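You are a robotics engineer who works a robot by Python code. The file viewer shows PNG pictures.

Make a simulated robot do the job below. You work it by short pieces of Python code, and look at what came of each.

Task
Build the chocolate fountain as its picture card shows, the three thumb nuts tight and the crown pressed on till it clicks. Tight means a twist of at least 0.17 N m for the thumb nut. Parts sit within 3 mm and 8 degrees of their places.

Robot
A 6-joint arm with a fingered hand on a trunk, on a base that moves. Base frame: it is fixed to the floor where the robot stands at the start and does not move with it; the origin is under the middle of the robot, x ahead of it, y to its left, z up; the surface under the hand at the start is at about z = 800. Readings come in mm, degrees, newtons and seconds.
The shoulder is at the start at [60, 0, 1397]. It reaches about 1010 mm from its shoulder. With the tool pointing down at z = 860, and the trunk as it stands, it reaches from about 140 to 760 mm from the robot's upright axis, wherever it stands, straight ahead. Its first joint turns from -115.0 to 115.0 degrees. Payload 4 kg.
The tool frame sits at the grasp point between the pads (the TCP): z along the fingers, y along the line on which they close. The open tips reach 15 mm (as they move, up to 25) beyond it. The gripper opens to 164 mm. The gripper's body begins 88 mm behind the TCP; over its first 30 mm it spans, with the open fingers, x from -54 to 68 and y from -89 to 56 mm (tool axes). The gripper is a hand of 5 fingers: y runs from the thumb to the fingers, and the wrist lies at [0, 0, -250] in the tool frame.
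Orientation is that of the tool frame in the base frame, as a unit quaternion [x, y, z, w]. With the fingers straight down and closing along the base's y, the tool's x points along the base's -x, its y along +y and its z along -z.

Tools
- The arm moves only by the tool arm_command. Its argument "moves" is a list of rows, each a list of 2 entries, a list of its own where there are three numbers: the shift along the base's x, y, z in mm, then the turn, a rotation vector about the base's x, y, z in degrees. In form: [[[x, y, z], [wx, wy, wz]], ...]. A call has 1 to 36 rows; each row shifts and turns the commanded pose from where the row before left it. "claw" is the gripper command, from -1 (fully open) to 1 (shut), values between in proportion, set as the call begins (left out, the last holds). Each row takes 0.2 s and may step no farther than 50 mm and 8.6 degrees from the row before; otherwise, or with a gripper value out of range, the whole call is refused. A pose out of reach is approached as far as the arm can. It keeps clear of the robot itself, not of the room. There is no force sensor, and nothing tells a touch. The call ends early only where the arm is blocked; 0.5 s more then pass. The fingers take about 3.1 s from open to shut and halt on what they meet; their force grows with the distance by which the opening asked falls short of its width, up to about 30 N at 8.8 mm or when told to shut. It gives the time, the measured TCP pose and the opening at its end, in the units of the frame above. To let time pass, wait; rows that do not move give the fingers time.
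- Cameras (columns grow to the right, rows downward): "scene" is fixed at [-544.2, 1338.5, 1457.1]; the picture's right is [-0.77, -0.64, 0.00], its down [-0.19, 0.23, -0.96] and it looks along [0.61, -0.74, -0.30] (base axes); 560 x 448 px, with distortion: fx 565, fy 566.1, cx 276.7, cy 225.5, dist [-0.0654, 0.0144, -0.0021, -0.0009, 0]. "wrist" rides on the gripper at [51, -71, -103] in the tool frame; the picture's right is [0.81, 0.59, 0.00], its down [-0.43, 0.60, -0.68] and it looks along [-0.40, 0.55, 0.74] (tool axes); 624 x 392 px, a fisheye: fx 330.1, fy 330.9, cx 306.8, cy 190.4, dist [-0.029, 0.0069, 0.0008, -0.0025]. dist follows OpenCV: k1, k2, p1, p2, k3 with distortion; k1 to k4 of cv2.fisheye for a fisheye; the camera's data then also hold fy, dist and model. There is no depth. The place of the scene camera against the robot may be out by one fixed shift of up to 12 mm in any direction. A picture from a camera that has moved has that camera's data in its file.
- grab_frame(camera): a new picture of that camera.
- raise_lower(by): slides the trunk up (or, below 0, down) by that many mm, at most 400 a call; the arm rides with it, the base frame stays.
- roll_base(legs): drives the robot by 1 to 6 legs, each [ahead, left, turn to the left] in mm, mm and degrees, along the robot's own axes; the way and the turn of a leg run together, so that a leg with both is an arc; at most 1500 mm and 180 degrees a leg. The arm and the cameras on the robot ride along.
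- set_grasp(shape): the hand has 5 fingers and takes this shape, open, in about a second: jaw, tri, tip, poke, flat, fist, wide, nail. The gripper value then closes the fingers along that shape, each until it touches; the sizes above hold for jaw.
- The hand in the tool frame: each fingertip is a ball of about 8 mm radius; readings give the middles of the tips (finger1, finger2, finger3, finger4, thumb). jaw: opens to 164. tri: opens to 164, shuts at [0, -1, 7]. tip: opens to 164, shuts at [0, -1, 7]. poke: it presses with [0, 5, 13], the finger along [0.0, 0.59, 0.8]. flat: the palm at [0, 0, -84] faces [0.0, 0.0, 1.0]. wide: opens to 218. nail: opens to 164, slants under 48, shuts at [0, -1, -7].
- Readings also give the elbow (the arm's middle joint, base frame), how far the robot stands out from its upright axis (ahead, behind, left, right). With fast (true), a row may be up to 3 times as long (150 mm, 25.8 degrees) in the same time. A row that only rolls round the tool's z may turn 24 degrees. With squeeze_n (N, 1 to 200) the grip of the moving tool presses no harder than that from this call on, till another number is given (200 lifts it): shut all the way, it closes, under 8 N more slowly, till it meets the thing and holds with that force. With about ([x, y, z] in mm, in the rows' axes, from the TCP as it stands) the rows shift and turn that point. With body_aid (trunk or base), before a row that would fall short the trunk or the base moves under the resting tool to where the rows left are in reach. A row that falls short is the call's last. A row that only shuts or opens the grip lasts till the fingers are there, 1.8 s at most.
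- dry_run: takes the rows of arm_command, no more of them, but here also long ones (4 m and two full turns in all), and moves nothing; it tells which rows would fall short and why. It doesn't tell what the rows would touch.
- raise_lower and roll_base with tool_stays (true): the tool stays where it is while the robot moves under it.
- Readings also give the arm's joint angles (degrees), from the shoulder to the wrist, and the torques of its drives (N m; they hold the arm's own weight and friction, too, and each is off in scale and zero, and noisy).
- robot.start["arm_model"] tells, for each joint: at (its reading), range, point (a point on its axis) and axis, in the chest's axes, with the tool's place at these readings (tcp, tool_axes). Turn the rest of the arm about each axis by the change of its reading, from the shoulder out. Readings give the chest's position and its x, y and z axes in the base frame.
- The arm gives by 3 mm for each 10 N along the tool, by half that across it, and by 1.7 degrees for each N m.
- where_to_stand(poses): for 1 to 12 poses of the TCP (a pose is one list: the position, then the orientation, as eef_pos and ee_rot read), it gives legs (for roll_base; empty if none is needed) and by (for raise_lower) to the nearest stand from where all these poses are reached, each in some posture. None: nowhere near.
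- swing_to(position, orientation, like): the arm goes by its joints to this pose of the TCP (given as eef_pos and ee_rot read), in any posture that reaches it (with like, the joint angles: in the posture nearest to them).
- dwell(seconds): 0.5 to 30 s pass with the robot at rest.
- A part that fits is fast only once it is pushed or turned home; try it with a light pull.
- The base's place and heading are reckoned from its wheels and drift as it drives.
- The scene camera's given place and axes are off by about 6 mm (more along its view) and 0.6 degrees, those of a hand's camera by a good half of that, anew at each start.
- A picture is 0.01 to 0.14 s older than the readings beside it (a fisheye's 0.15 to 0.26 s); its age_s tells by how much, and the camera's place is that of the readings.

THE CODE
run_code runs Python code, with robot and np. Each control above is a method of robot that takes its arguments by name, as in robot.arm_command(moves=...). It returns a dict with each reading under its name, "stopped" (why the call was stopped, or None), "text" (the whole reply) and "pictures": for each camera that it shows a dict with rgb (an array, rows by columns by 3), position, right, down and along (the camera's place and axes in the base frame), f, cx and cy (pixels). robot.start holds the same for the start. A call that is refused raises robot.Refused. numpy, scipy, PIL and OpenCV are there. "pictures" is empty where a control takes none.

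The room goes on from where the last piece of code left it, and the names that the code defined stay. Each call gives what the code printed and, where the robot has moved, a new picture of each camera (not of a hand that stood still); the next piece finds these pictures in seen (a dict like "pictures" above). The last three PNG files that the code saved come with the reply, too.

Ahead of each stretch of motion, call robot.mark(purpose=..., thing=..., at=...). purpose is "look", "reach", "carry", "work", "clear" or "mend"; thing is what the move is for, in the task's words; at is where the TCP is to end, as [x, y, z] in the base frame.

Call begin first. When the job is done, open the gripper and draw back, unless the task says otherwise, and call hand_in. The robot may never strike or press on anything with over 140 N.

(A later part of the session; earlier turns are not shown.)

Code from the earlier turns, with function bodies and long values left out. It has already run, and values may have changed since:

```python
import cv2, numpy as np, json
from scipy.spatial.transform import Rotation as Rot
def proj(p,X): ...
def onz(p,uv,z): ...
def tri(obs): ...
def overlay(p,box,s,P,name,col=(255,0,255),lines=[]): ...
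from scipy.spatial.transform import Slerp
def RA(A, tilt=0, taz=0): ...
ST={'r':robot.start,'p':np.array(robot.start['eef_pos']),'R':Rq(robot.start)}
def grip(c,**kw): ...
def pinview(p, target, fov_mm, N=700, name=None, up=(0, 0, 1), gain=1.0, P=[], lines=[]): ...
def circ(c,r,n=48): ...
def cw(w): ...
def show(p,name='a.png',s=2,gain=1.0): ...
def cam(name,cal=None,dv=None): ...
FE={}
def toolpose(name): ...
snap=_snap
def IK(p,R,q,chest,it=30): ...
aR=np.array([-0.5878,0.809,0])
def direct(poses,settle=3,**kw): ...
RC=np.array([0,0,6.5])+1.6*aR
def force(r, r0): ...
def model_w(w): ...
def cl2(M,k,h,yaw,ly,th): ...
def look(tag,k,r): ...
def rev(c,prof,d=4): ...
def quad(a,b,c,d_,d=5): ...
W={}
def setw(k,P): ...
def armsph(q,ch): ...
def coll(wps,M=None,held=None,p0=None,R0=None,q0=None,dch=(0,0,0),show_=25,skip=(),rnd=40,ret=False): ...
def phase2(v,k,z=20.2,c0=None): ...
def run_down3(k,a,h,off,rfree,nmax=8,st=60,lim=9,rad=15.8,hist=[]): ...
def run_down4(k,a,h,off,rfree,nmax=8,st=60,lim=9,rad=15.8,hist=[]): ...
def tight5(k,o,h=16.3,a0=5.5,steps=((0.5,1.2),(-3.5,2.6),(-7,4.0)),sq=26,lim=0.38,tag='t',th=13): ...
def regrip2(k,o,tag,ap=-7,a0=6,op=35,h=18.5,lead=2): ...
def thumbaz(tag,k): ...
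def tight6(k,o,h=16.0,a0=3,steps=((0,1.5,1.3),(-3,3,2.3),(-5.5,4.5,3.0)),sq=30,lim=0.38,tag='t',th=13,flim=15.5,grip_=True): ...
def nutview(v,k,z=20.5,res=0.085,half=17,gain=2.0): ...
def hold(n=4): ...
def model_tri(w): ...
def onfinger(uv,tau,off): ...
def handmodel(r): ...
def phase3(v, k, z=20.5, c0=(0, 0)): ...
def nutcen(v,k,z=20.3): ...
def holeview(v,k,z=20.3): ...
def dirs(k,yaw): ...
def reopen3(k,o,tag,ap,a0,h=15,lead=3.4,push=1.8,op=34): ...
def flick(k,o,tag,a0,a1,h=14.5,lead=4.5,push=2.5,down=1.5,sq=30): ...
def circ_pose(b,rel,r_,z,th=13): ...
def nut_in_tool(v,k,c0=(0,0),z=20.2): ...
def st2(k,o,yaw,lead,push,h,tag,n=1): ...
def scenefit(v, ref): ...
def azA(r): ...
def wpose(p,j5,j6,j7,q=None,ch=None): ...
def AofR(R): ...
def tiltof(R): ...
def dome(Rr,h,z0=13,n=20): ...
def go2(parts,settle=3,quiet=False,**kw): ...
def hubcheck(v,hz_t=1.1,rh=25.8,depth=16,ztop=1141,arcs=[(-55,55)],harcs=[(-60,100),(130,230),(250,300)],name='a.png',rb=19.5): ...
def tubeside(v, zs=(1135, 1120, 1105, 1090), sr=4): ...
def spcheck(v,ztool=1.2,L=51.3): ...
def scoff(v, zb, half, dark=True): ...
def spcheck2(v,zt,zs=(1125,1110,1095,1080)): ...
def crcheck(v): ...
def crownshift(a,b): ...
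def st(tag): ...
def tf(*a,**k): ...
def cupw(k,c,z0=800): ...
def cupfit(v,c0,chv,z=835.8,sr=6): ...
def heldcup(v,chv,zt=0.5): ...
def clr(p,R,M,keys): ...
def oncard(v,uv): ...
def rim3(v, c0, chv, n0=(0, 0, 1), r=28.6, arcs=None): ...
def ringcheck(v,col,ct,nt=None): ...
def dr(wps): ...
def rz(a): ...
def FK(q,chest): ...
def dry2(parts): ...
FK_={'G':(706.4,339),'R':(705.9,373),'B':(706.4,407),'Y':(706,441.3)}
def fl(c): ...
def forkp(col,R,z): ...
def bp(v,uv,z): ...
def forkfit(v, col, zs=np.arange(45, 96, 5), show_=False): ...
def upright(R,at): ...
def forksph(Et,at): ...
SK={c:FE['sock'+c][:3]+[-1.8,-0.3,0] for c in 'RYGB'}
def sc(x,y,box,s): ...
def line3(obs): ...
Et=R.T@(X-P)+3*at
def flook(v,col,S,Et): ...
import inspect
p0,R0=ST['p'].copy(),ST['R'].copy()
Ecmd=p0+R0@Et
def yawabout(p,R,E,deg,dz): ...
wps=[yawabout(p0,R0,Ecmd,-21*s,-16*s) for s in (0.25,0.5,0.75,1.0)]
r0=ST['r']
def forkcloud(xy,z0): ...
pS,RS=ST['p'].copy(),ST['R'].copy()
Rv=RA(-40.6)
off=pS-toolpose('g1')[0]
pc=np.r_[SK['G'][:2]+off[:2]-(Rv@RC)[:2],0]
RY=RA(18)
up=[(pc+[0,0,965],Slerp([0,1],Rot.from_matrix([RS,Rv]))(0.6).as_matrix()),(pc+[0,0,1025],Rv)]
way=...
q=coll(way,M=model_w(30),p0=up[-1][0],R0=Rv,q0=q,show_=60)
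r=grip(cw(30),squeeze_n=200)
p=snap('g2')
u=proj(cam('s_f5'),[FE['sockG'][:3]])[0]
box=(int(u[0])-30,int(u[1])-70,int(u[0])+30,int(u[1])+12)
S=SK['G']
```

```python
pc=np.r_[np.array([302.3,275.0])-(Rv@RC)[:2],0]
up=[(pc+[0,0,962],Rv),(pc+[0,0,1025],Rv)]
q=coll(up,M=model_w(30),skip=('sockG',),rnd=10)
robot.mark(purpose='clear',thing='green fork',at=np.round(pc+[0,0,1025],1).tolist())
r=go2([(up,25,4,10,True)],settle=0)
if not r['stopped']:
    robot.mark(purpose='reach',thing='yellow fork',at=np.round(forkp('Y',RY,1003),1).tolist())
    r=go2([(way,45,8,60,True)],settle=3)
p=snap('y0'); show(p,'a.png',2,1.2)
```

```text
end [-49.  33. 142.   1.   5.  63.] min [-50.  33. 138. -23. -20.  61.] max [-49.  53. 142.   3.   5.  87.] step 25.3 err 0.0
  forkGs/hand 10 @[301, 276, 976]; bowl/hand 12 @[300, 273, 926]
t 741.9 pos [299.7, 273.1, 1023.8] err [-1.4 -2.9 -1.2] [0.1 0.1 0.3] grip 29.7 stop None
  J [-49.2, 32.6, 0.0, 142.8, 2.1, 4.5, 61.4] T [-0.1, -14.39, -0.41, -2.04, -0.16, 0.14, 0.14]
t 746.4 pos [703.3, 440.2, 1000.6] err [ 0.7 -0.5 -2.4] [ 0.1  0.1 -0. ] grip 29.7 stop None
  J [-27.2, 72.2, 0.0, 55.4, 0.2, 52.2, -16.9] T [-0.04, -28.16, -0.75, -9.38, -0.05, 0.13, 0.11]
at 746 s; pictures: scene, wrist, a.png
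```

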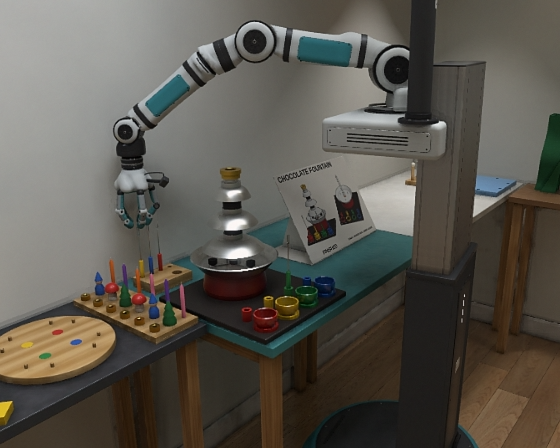

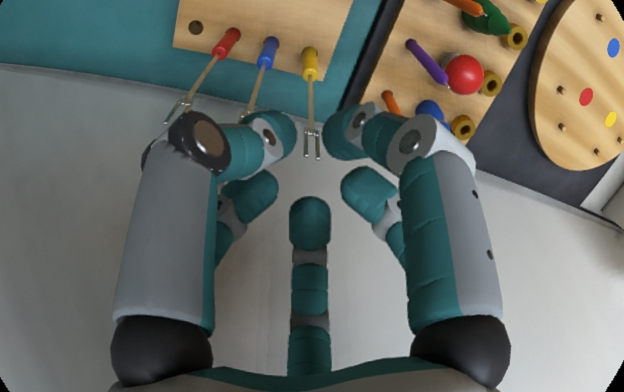

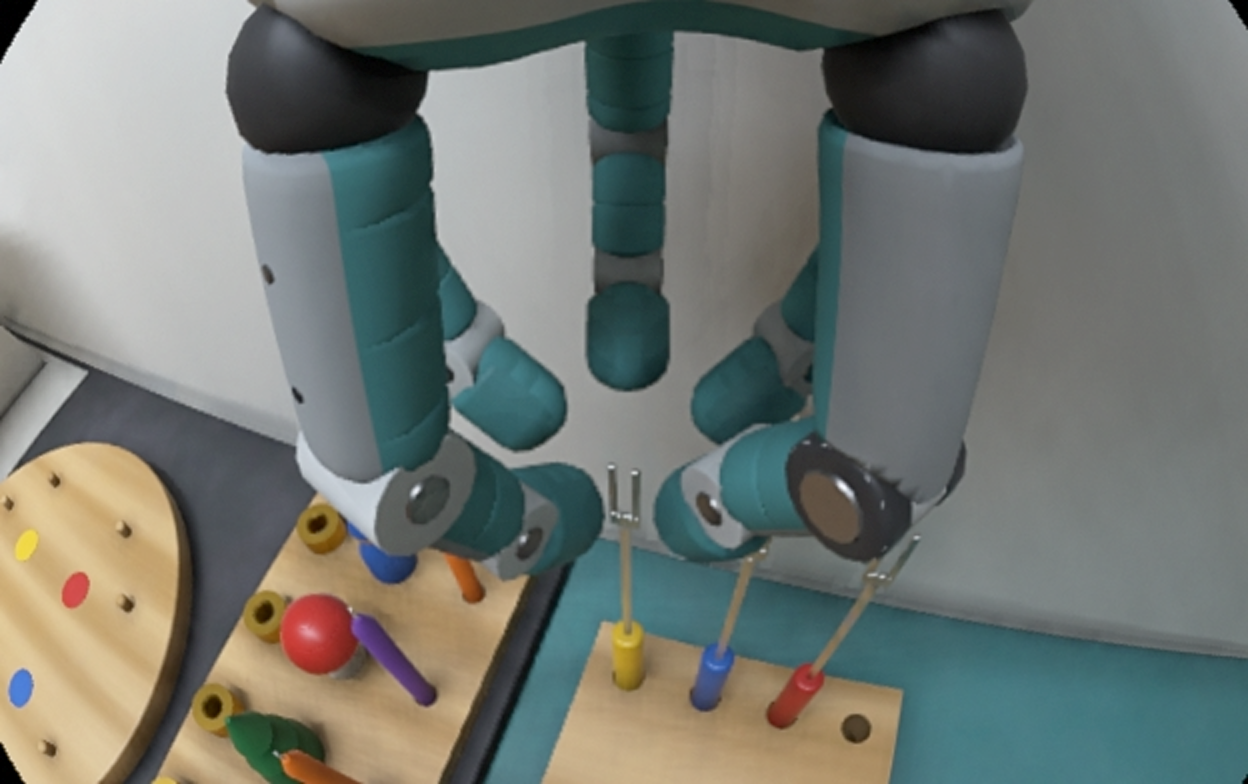

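```python
F=FK_['Y']
im,back=pinview(cam('y0'),np.r_[F,915],150,900,'b.png',gain=1.2,lines=[circ(np.r_[F,878],5.5),np.array([np.r_[F,z] for z in (878,979)]),np.array([np.r_[F+[0,s],979] for s in (-6,6)]),circ(np.r_[F,826],6.25)])
snap('s_y0','scene')
u=proj(cam('s_f5'),[FE['sockG'][:3]])[0]; box=(int(u[0])-45,int(u[1])-70,int(u[0])+45,int(u[1])+25)
overlay(cam('s_y0'),box,9,[FE['sockG'][:3]+[0,0,50.5],FE['sockG'][:3]+[0,0,151]],'c.png',lines=[circ(FE['sockG'][:3],12)])
print(toolpose('y0')[0],ST['p'])
```

```text
[702.6951352  441.00991459 999.44054724] [ 702.57830647  440.70560868 1003.        ]
at 746 s; pictures: b.png, c.png
```

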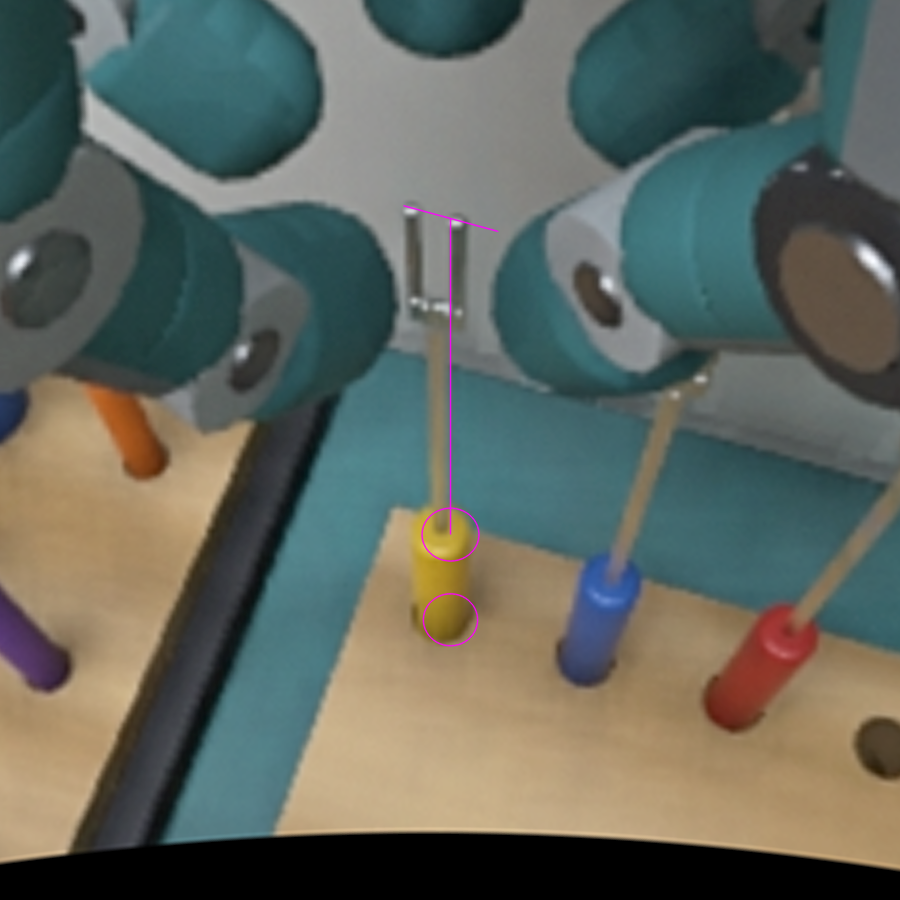

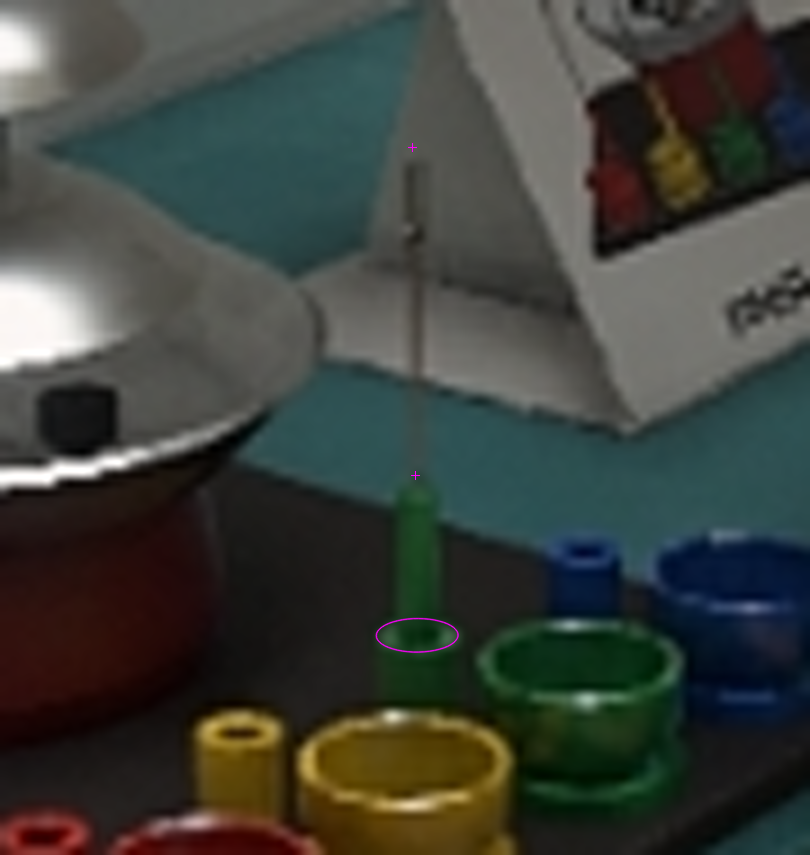

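```python
print(bp('y0',back(434,214),979),bp('y0',back(441,529),878),bp('y0',back(443,617),826))
print(bp('y0',back(610,580),878),bp('y0',back(789,634),878))
Fy=np.array([704.3,443.0])
FK_['Y']=Fy; setw('forkY',forkcloud(Fy,800))
coll([(forkp('Y',RY,906),RY)],M=model_w(30),show_=30)
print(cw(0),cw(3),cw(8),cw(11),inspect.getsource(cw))
```

```text
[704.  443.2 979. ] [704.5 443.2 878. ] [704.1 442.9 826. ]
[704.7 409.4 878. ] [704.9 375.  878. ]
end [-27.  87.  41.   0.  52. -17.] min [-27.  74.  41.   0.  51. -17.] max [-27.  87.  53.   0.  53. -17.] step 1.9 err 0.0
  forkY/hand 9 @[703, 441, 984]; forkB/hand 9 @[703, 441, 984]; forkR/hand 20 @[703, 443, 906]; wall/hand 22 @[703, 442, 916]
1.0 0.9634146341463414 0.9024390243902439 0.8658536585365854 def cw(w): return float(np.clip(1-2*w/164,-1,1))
at 746 s; pictures: none, as the robot has not moved
```

```python
tgt=forkp('Y',RY,904.5)
robot.mark(purpose='reach',thing='yellow fork',at=np.round(tgt,1).tolist())
r=go2([([(forkp('Y',RY,992),RY),(tgt,RY)],25,5,5,True)],settle=3)
p=snap('y1'); show(p,'a.png',2,1.2); P,R=toolpose('y1'); print(P,P+R@RC)
F=FK_['Y']
im,back=pinview(cam('y1'),np.r_[F,925],150,900,'b.png',gain=1.2,lines=[circ(np.r_[F,878],5.5),np.array([np.r_[F,z] for z in (878,979)]),np.array([np.r_[F+[0,s],979] for s in (-6,6)]),circ(np.r_[F,826],6.25)])
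```

```text
t 748.1 pos [700.7, 442.2, 904.5] err [-2.1 -0.3  0. ] [ 0.1  0.1 -0. ] grip 29.7 stop None
  J [-27.4, 86.1, 0.0, 43.4, 0.2, 50.4, -16.7] T [-0.7, -29.35, -0.41, -7.85, -0.06, -0.01, 0.04]
[702.08180664 441.7556166  904.61904335] [703.59514393 442.25639016 898.11758121]
at 748 s; pictures: scene, wrist, a.png, b.png
```

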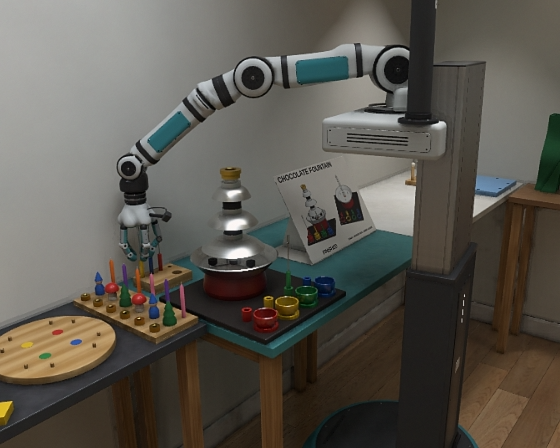

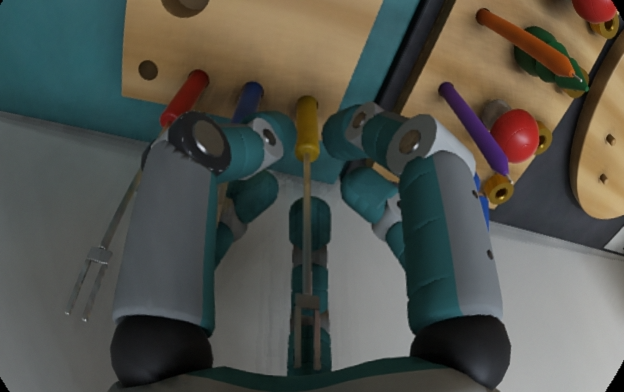

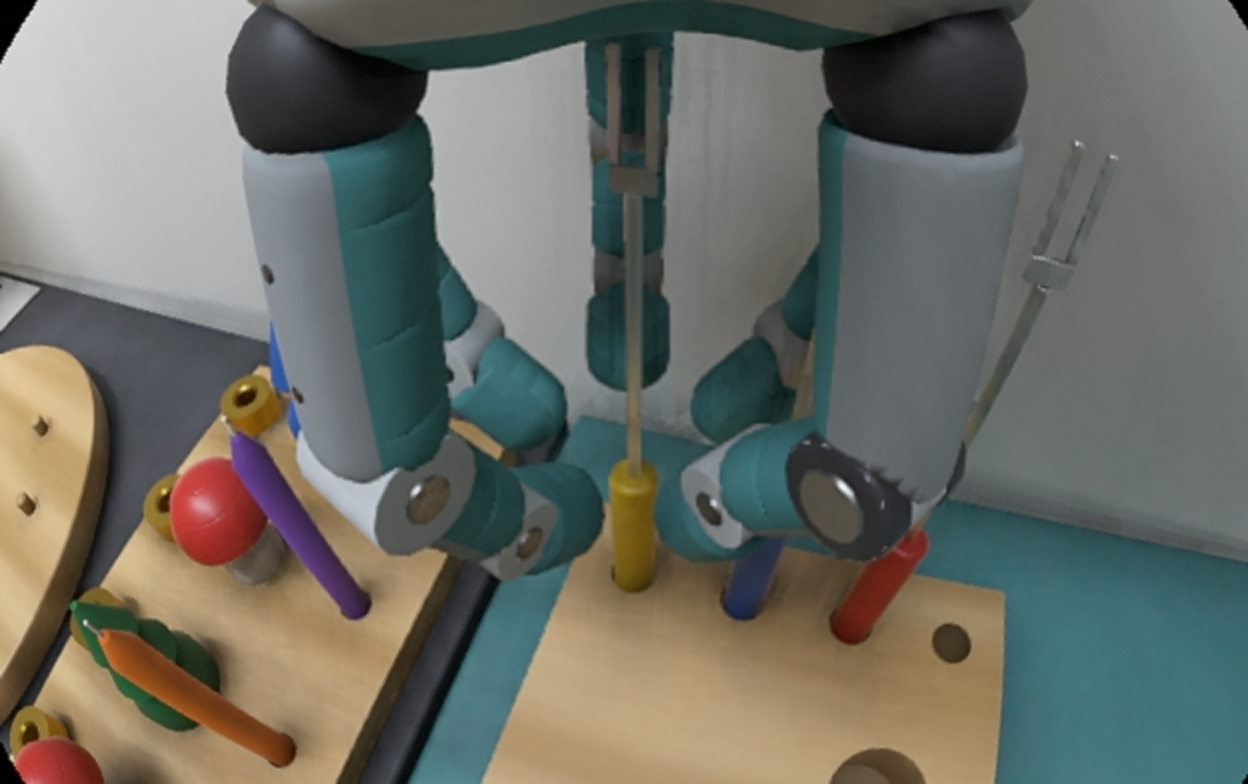

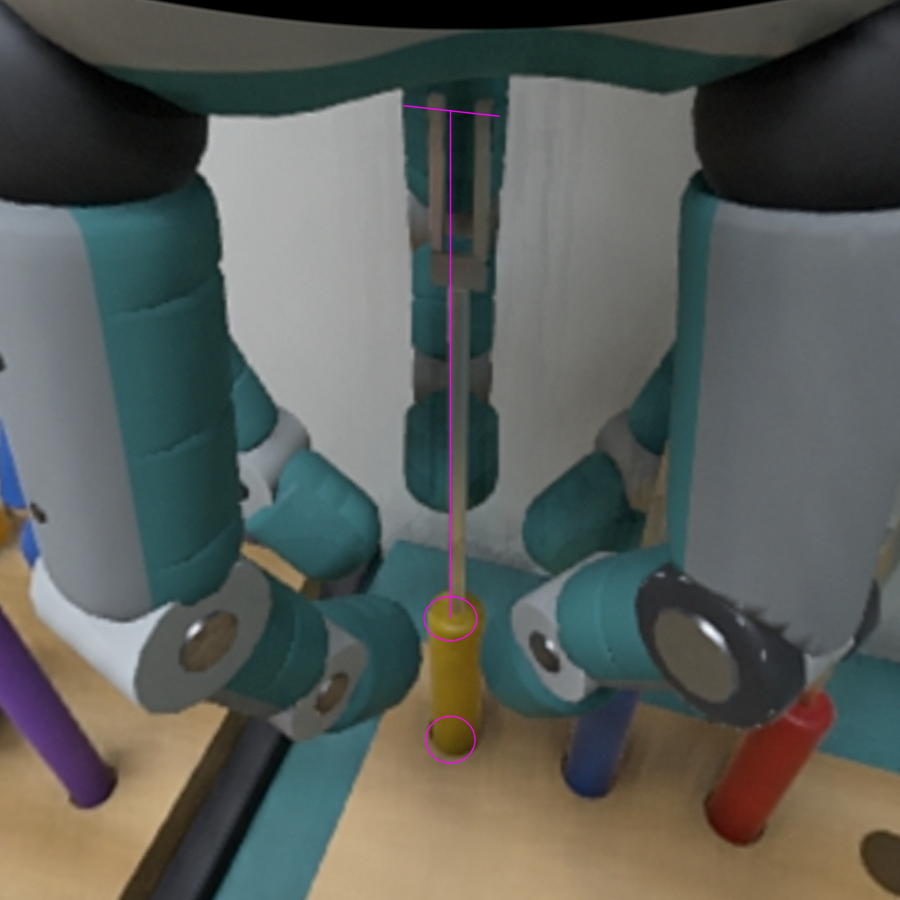

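```python
print(bp('y1',back(457,613),878),bp('y1',back(455,738),826))
print(tri([(cam('y0'),pinview(cam('y0'),np.r_[704.1,441.2,915],150,900)[1](441,529)),(cam('y1'),back(457,613))]) if True else '')
r=grip(cw(1.5),squeeze_n=4)
print(r['text'][-600:])
p=snap('y2'); show(p,'a.png',2,1.2)
```

```text
[705.9 442.  878. ] [704.9 441.8 826. ]
(array([703.43646616, 441.99341281, 881.25972033]), [array([-1.1, -0.1]), array([1.6, 0.1])])
t 749.6 pos [700.7, 442.2, 904.6] err [-2.1 -0.3  0.1] [ 0.1  0.1 -0. ] grip 0.0 stop None
  J [-27.4, 86.0, 0.0, 43.4, 0.2, 50.4, -16.7] T [0.15, -28.39, -0.37, -9.19, -0.1, 0.09, 0.06]
  tips [[9.8, -3.0, 11.7], [5.8, 7.7, 11.3], [-6.4, 6.6, 11.1], [-7.7, -3.7, 11.2], [-0.2, -8.3, 8.2]]
01]
grip_width: 0.0
shape: jaw
fingertips: [[9.8, -3.0, 11.7], [5.8, 7.7, 11.3], [-6.4, 6.6, 11.1], [-7.7, -3.7, 11.2], [-0.2, -8.3, 8.2]]
joint angles: [-27.4, 86.0, 0.0, 43.4, 0.2, 50.4, -16.7]
joint torques: [0.15, -28.39, -0.37, -9.19, -0.1, 0.09, 0.06]
elbow: [432.7, 233.7, 1382.5]
joints allow a turn about the tool's z of: [190.0, -150.0]
trunk travel left (down, up): [-925.0, 65.0]
robot x, y, heading: [87.8, 10.6, 10.1]
stands out: [736.0, 340.0, 380.0, 308.0]
chest position: [92.3, 10.8, 1396.9]
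chest axes: [[0.9848, 0.1739, -0.0022], [-0.1739, 0.9848, -0.0022], [0.0018, 0.0025, 1.0]]
at 750 s; pictures: scene, wrist, a.png
```

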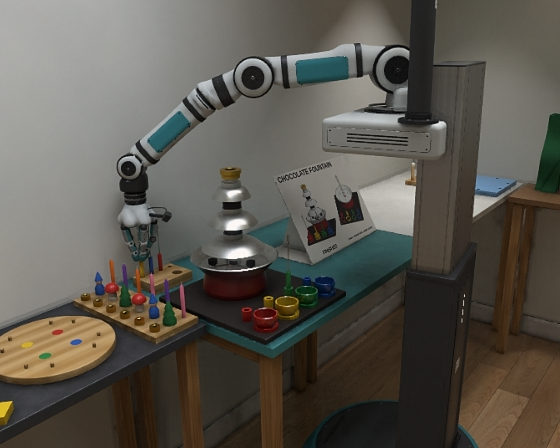

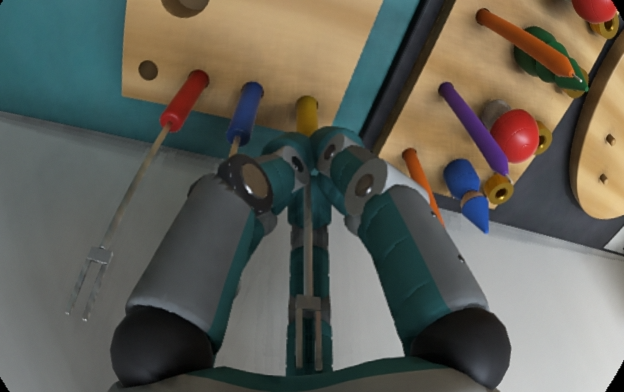

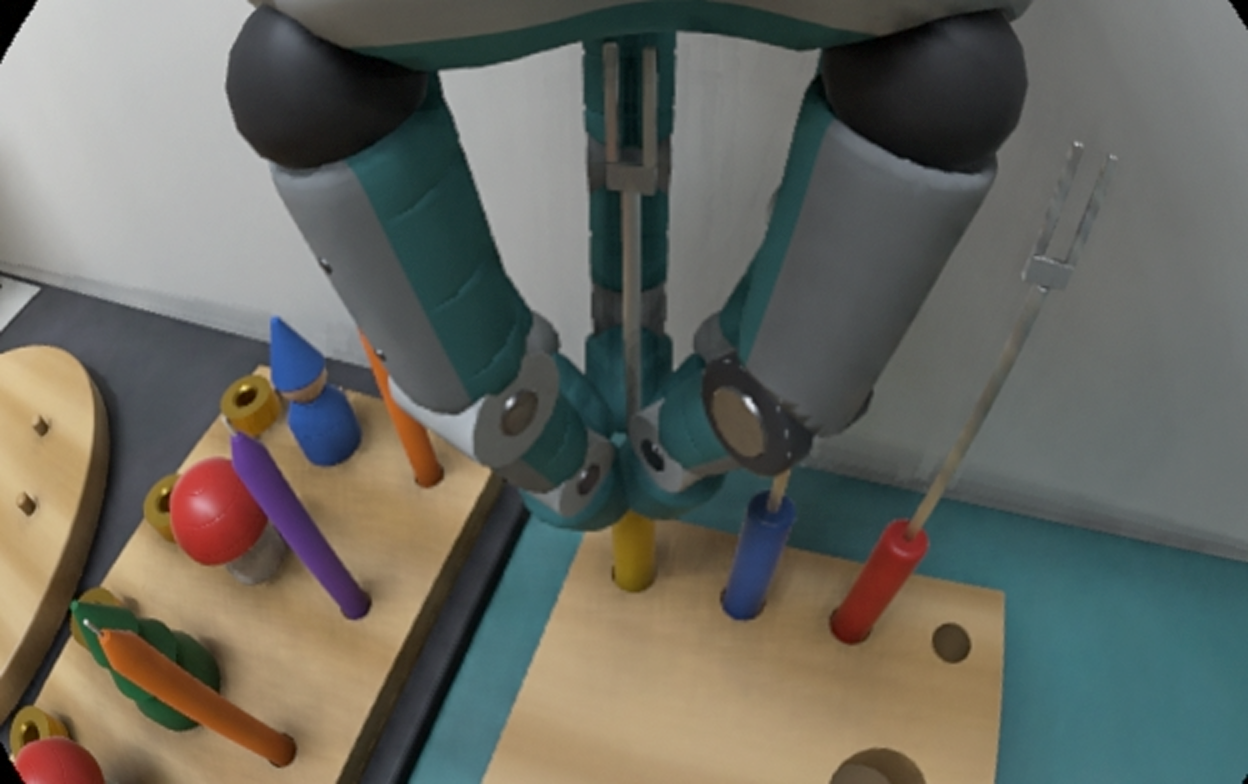

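```python
tgt=ST['p']+[0,0,45]
robot.mark(purpose='carry',thing='yellow fork',at=np.round(tgt,1).tolist())
r=go2([([(tgt,RY)],9,5,5,True)],settle=2)
print(r['fingertips'])
p=snap('y3'); show(p,'a.png',2,1.2); P,R=toolpose('y3'); print(P,P+R@RC)
F=(P+R@RC)[:2]
im,back=pinview(cam('y3'),np.r_[F,P[2]],190,900,'b.png',gain=1.2,lines=[circ(np.r_[F,P[2]-101.6],5.5),np.array([np.r_[F,P[2]+z] for z in (-101.6,76)])])
snap('s_y3','scene'); u=proj(cam('s_y3'),[np.r_[F,P[2]-40]])[0]; box=(int(u[0])-30,int(u[1])-45,int(u[0])+30,int(u[1])+35)
overlay(cam('s_y3'),box,11,[np.r_[F,P[2]-101.6],np.r_[F,P[2]-23.6]],'c.png')
```

```text
t 751.4 pos [702.0, 441.9, 947.7] err [-0.8 -0.6 -1.8] [ 0.   0.1 -0. ] grip 0.0 stop None
  J [-27.4, 79.2, 0.0, 49.8, 0.2, 50.8, -16.8] T [0.07, -28.28, -0.47, -8.59, -0.02, 0.18, 0.03]
[[6.4, 0.1, 9.9], [6.3, 8.0, 8.4], [-5.9, 6.9, 7.7], [-6.8, -0.4, 7.2], [-0.3, -3.9, 7.8]]
[701.35246542 442.88941945 947.45554826] [702.86477226 443.40233394 940.95479286]
at 751 s; pictures: scene, wrist, a.png, b.png, c.png
```

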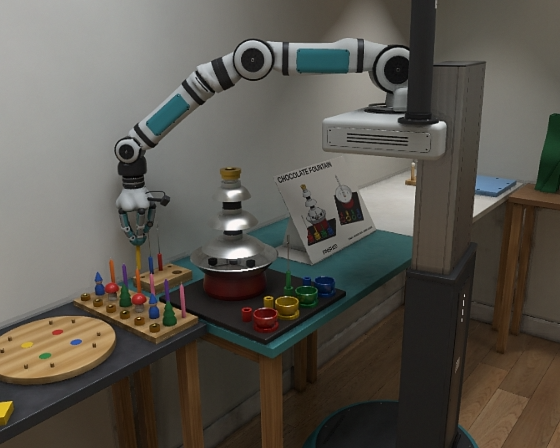

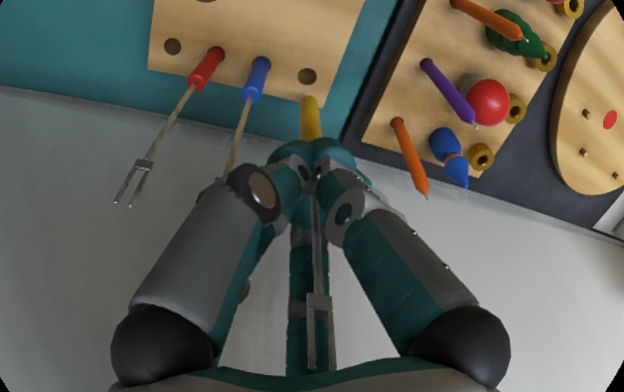

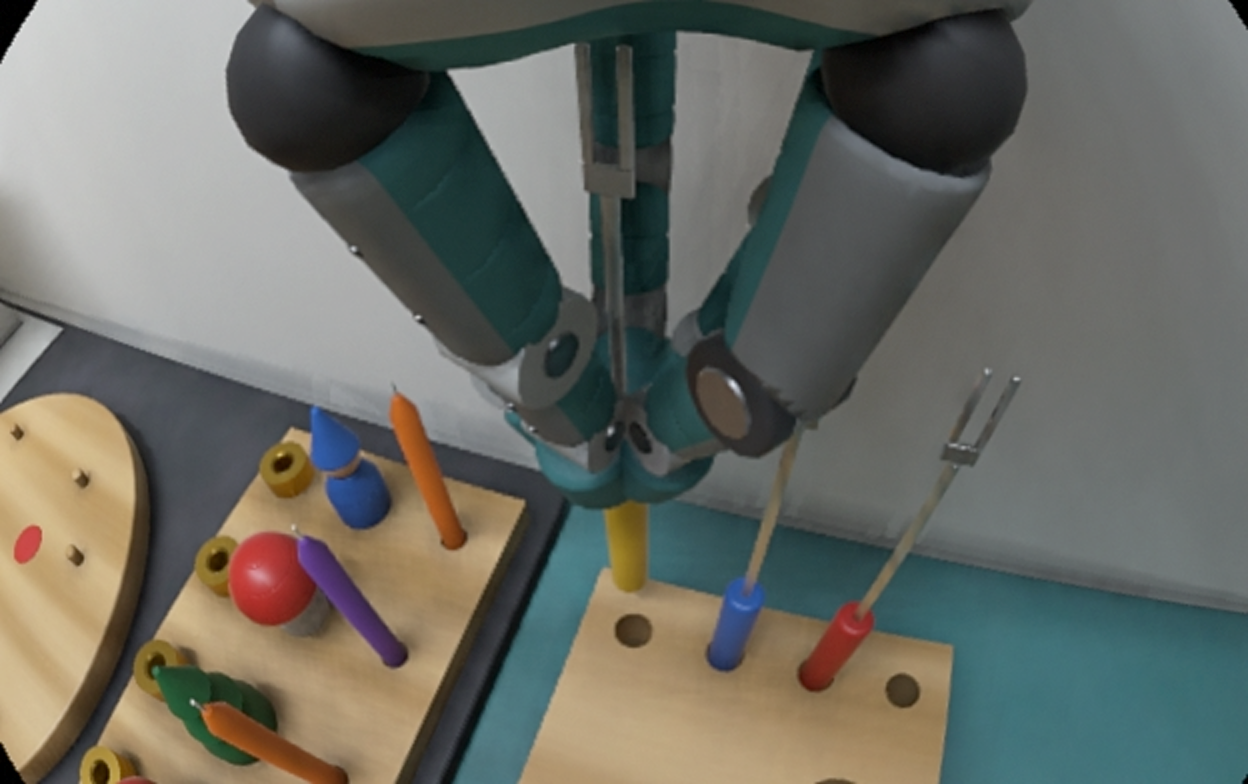

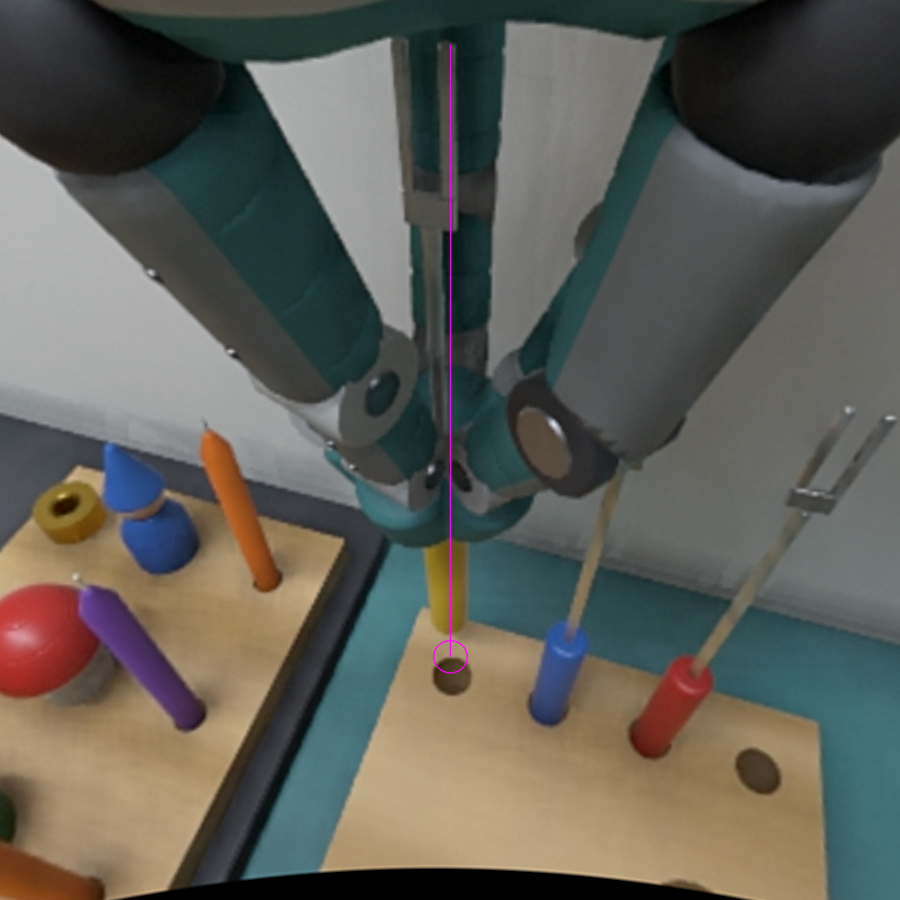

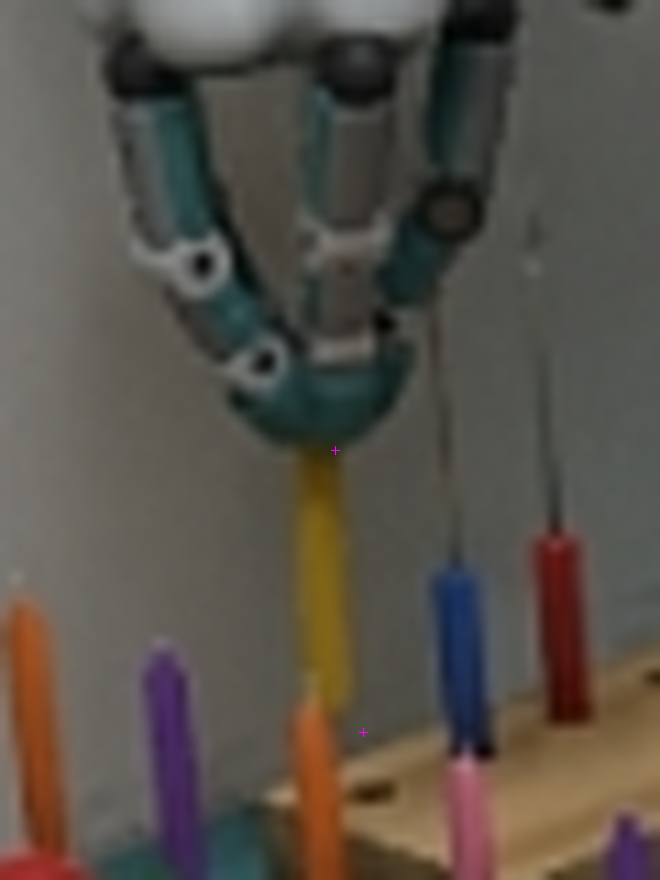

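```python
SY=SK['Y']
hov=np.r_[SY[:2]-(RY@RC)[:2],960]
wayY=[((660,455,1000),RY),((570,505,1030),RY),((450,515,1030),RY),((330,460,1010),RY),((298,385,985),RY),(hov,RY)]
W.pop('forkY',None)
Et=np.array([0,0,100.]);at=np.array([0,0,1.])
q=coll(wayY,M=model_w(2),held=forksph(Et,at),show_=45,rnd=60)
q=coll([(hov-[0,0,42],RY)],M=model_w(30),p0=hov,R0=RY,q0=q,show_=45)
for z in (1025,960,918):
    print(z,np.round(IK(np.r_[hov[:2],z],RY,q,np.array(ST['r']['chest position']))[0],1))
```

```text
end [-56.  47. 127.   1.   6.  11.] min [-58.  44.  51.   0.   6. -16.] max [-28.  78. 127.   1.  51.  14.] step 2.5 err 0.0
  forkB/hand 1 @[684, 448, 972]; sockY/hand 15 @[300, 356, 960]; cupYp/hand 26 @[300, 356, 960]; forkR/hand 28 @[697, 444, 957]; wall/hand 29 @[697, 444, 957]; rack/hand 29 @[697, 444, 957]; candles/hand 31 @[489, 511, 1030]; forkGs/hand 37 @[300, 356, 960]; bowl/hand 37 @[300, 356, 960]; midT/hand 40 @[300, 356, 960]; wall/arm 41 @[697, 444, 957]; ringY/hand 43 @[300, 356, 960]
end [-56.  55. 123.   1.   3.  11.] min [-56.  49. 123.   1.   3.  11.] max [-56.  55. 126.   1.   5.  11.] step 1.5 err 0.0
  bowl/hand 7 @[300, 356, 918]; forkGs/hand 25 @[300, 356, 918]; bigT/hand 29 @[300, 356, 918]; midT/hand 37 @[300, 356, 918]
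1025 [-55.8  36.    0.  131.1   0.2  13.   11.6]
960 [-55.8  47.4   0.  126.6   0.6   6.1  11.3]
918 [-55.9  54.6   0.  122.8   1.3   2.6  10.6]
at 751 s; pictures: none, as the robot has not moved
```

```python
cw_,cs_=cam('y3'),cam('s_y3')
# scene offset from the rack neighbours / hole
hs=sc(372,794,box,11); print('hole Y in scene',hs, proj(cs_,[np.r_[704.3,442.2,826]]))
dS=hs-proj(cs_,[np.r_[704.3,442.2,826]])[0]
for nm,(x,y),X in (('B',(455,570),[704.7,409,881]),('R',(558,538),[704.9,375,881])): print(nm,sc(x,y,box,11)-proj(cs_,[X])[0])
print(dS)
a,s_=line3([(cw_,[back(449,615),back(431,228)]),(cs_,[sc(320,460,box,11),sc(330,700,box,11)])]); print(a,s_,np.degrees(np.arccos(-a[2])))
print(tri([(cw_,back(449,617)),(cs_,sc(331,712,box,11)-dS)]))
print(bp('y3',back(431,210),947.5+55),bp('y3',back(449,617),947.5-100))
print(forkfit('y3','Y',zs=np.arange(45,80,5)))
```

```text
hole Y in scene [142.31818182 276.68181818] [[142.15259215 277.271542  ]]
B [0.29137666 0.2747349 ]
R [0.49116712 0.68660881]
[ 0.16558967 -0.58972382]
[ 0.07689785  0.0071139  -0.9970136 ] 0.8469722132095019 4.429145785923684
(array([713.67970245, 446.96320986, 848.71142523]), [array([-0.6, -1.4]), array([-0.4, -0.1])])
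[ 700.2  445.4 1002.5] [715.2 447.9 847.5]
[[45.    0.95  5.55]
 [50.    0.8   5.5 ]
 [55.    0.65  5.45]
 [60.    0.55  5.45]
 [65.    0.43  5.43]
 [70.    1.75  6.85]
 [75.    2.35  7.5 ]]
at 751 s; pictures: none, as the robot has not moved
```

```python
P,R=toolpose('y3'); E=np.array([713.2,446.6,848.3]); a=np.array([0.085,0.011,-0.9963]); a/=np.linalg.norm(a)
Et=R.T@(E-P); at=R.T@a; print(Et,at)
RYu=upright(RY,at); print(tiltof(RYu))
hov=SY+[0,0,20]-RYu@Et+[1,0.5,0.5]; print(hov)
pN=ST['p'].copy()
wayY=[(pN+[0,3,52],RY),((650,475,1025),RY),((570,505,1030),RY),((450,515,1030),RY),((330,460,1015),RYu),((296,385,990),RYu),(hov,RYu)]
q=coll(wayY,M=model_w(2),held=forksph(Et,at),show_=40,rnd=40)
q=coll([(hov-[0,0,47],RYu)],M=model_w(26),p0=hov,R0=RYu,q0=q,show_=40)
dry2([(wayY,40,6,40,True)])
```

```text
[-7.68042641  9.82487475 99.1485659 ] [-0.06505917  0.05745331  0.99622609]
(np.float64(4.979320440966135), np.float64(5.44750416926159))
[299.05862882 354.1746182  965.46863168]
end [-53.  47. 125.  22.  11. -13.] min [-55.  44.  49.   0.  11. -17.] max [-27.  79. 125.  22.  53.   5.] step 2.8 err 0.0
  forkB/hand 10 @[703, 443, 959]; sockY/hand 21 @[299, 354, 965]; wall/hand 23 @[703, 444, 979]; candles/hand 30 @[477, 512, 1030]; cupYp/hand 30 @[299, 354, 965]; forkR/hand 31 @[703, 443, 959]; rack/hand 32 @[703, 443, 959]; wall/arm 35 @[703, 444, 969]; bowl/hand 35 @[299, 354, 965]; forkGs/hand 35 @[299, 354, 965]; midT/hand 37 @[299, 354, 965]
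end [-53.  55. 121.  33.   8. -24.] min [-53.  49. 121.  24.   8. -24.] max [-53.  55. 125.  33.  10. -15.] step 2.6 err 0.0
  bowl/hand 6 @[299, 354, 918]; forkGs/hand 25 @[299, 354, 918]; bigT/hand 26 @[299, 354, 918]; midT/hand 30 @[299, 354, 918]
16 every row is in reach
at 751 s; pictures: scene, wrist
```

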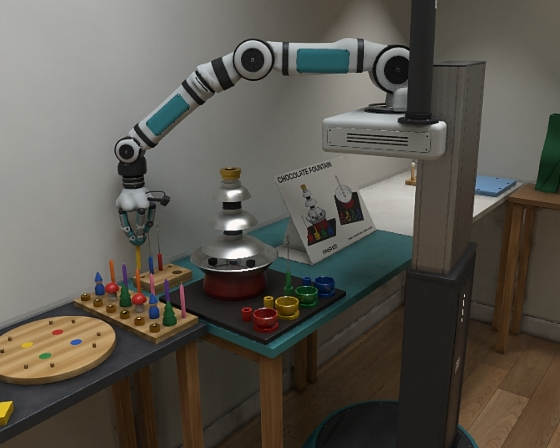

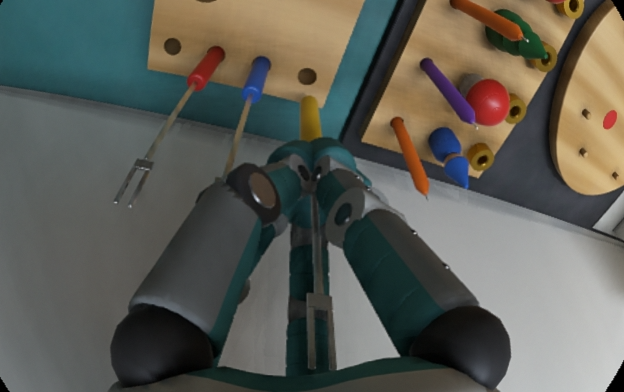

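```python
hov=SY+[0,0,16]-RYu@Et+[1,0.5,0.5]; wayY[-1]=(hov,RYu)
robot.mark(purpose='carry',thing='yellow fork',at=np.round(hov-[0,0,43],1).tolist())
r=go2([(wayY,38,6,40,True)],settle=3)
print(r['fingertips'])
P,R,back,box=flook('y4','Y',SY,Et)
```

```text
t 756.1 pos [297.4, 352.4, 960.0] err [-1.7 -1.8 -1.5] [-0.1  0.3  0.1] grip 0.0 stop None
  J [-53.0, 47.4, 0.0, 125.5, 24.2, 10.8, -15.1] T [-0.82, -18.68, -0.86, -1.91, -0.12, 0.24, -0.01]
[[7.5, -0.9, 9.4], [6.7, 7.1, 6.6], [-5.9, 6.9, 7.7], [-7.3, -1.2, 8.0], [0.4, -5.4, 8.6]]
[297.9 353.1 960.7] [300.8 355.6 860.9]
at 756 s; pictures: scene, wrist, a.png, b.png, c.png
```

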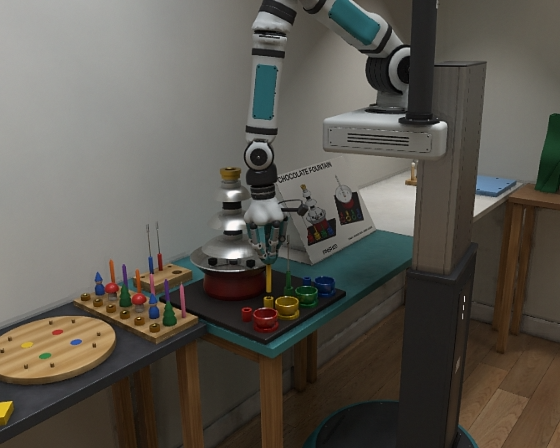

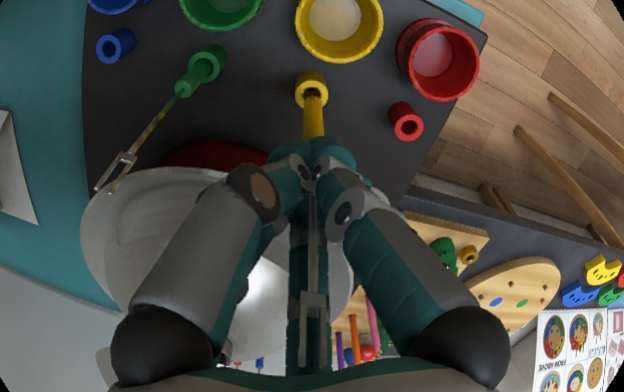

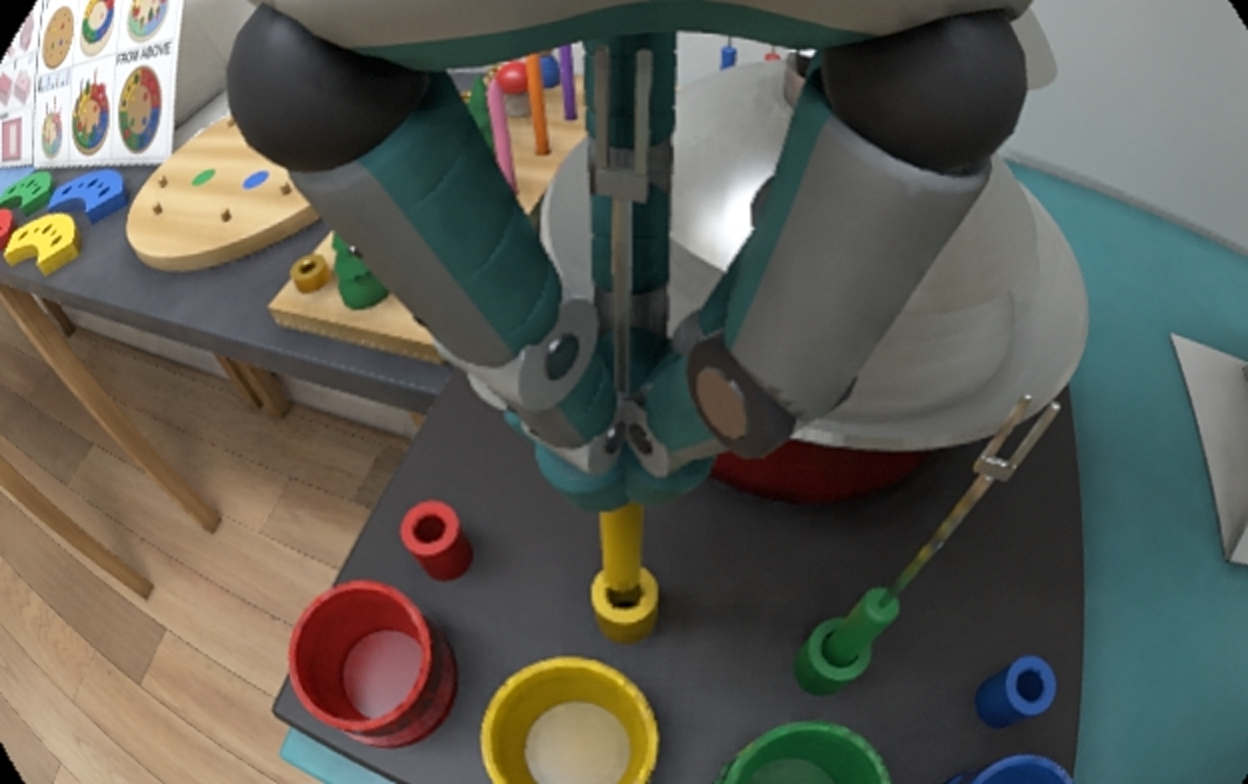

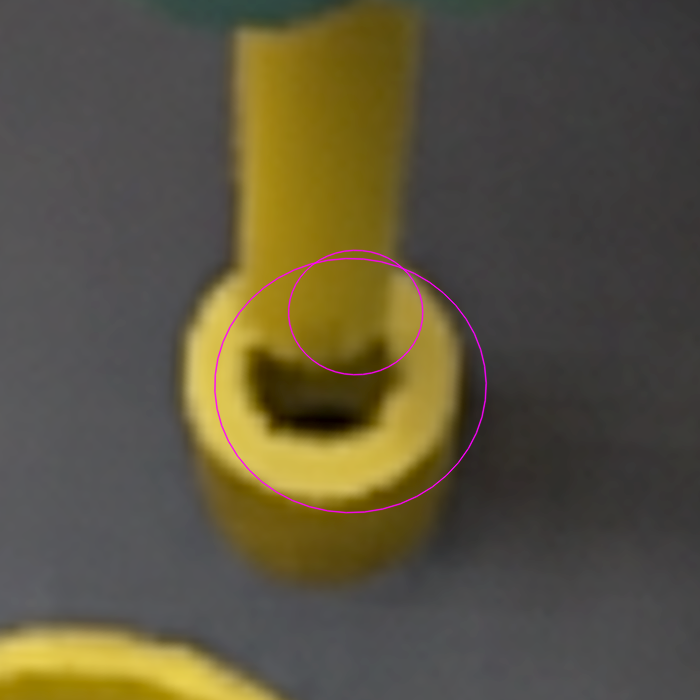

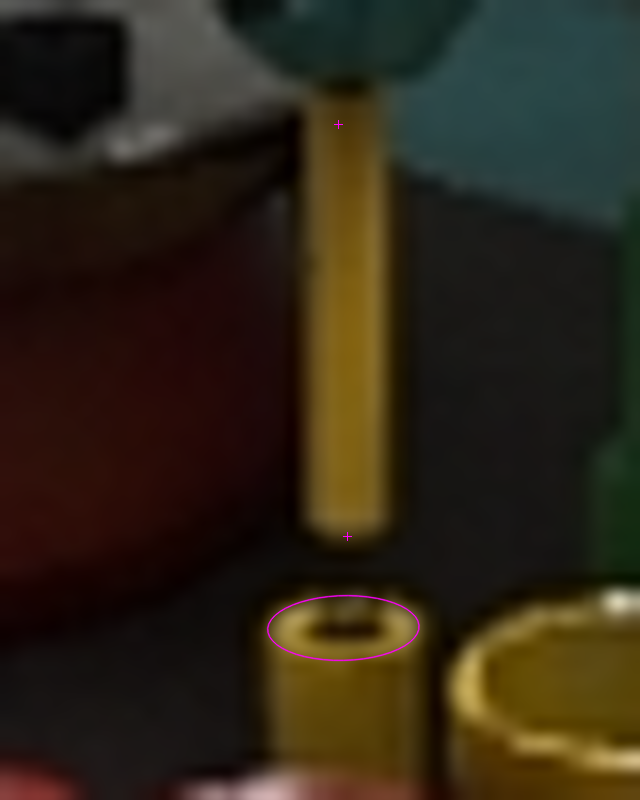

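```python
def relfork(v,Sw,Ss,Ew,Es,Tw,Ts):
    cw_,cs_=cam(v),cam('s_'+v)
    S_=onz(cw_,np.array([Sw]),845.3)[0]; dS=Ss-proj(cs_,[S_])[0]
    E_,res=tri([(cw_,Ew),(cs_,Es-dS)])
    a,s_=line3([(cw_,[Ew,Tw]),(cs_,[Es,Ts])])
    print('S',np.round(S_,1),'E-S',np.round(E_-S_,1),res,'axis',np.round(a,3),round(np.degrees(np.arccos(-a[2])),1),round(s_,2)); return S_,E_,a
overlay(cam('s_y4'),box,16,[],'c.png')
Tw=(np.array([623.5,391.5])-np.array([621,184])/2+0)-0.25
S_,E_,a=relfork('y4',back(322,372),sc(346,626,box,16),back(318,302),sc(347,533,box,16),Tw,sc(346,110,box,16))
print(forkfit('y4','Y',zs=np.arange(45,80,5)))
```

```text
S [301.4 358.9 845.3] E-S [-0.3  0.1 16.4] [array([-0. , -0.4]), array([-0.1, -0.1])] axis [-0.003  0.03  -1.   ] 1.7 0.93
[[45.    2.38  5.58]
 [50.    2.4   5.5 ]
 [55.    2.48  5.38]
 [60.    2.5   5.35]
 [65.    2.6   5.4 ]
 [70.    1.78  6.58]
 [75.    1.95  8.6 ]]
at 756 s; pictures: c.png
```

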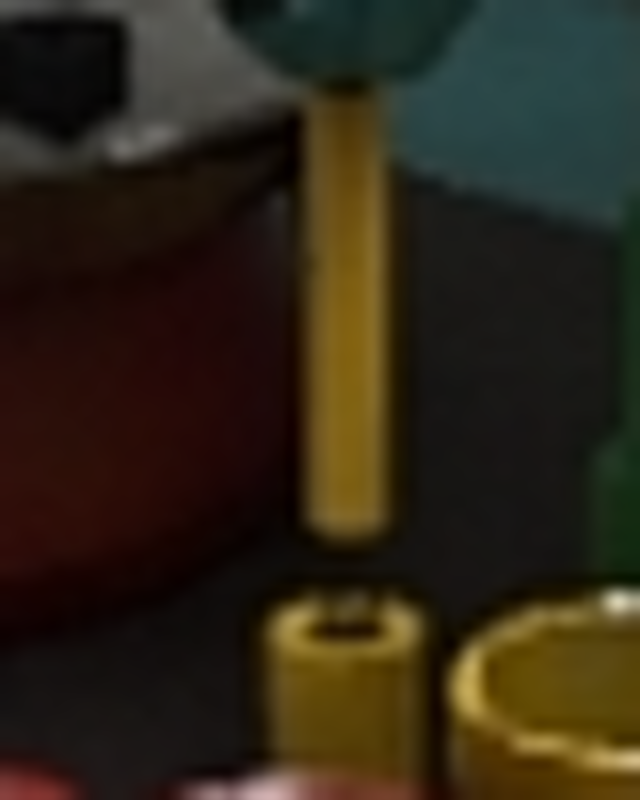

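```python
P,R=toolpose('y4'); Et=R.T@(E_-P); at=R.T@a
p0,R0=ST['p'].copy(),ST['R'].copy(); Ecmd=p0+R0@Et
Ru=Slerp([0,1],Rot.from_matrix([R0,upright(R0,at)]))(0.6).as_matrix()
p1=Ecmd-Ru@Et+[0.2,0,-24]; print(p1-p0)
r0=ST['r']
r=go2([([(p1,Ru)],7,3,5,True)],settle=2)
print(force(r,r0),r['fingertips'])
P,R,back,box=flook('y5','Y',S_,Et)
```

```text
[  0.30315459   1.82957324 -23.90190195]
t 757.7 pos [296.3, 357.6, 936.6] err [-3.1  1.6 -1. ] [0.2 0.  0.3] grip 0.0 stop None
  J [-53.6, 51.8, 0.0, 122.6, 24.1, 9.7, -14.4] T [-0.57, -19.58, 0.04, -2.18, -0.16, 0.25, 0.08]
[-0.6  0.4 -2.7] [[7.5, -0.9, 9.4], [6.7, 7.1, 6.6], [-5.9, 6.9, 7.7], [-7.3, -1.2, 8.0], [0.4, -5.4, 8.6]]
[296.9 356.9 936.6] [300.4 361.6 837.5]
at 758 s; pictures: scene, wrist, a.png, b.png, c.png
```

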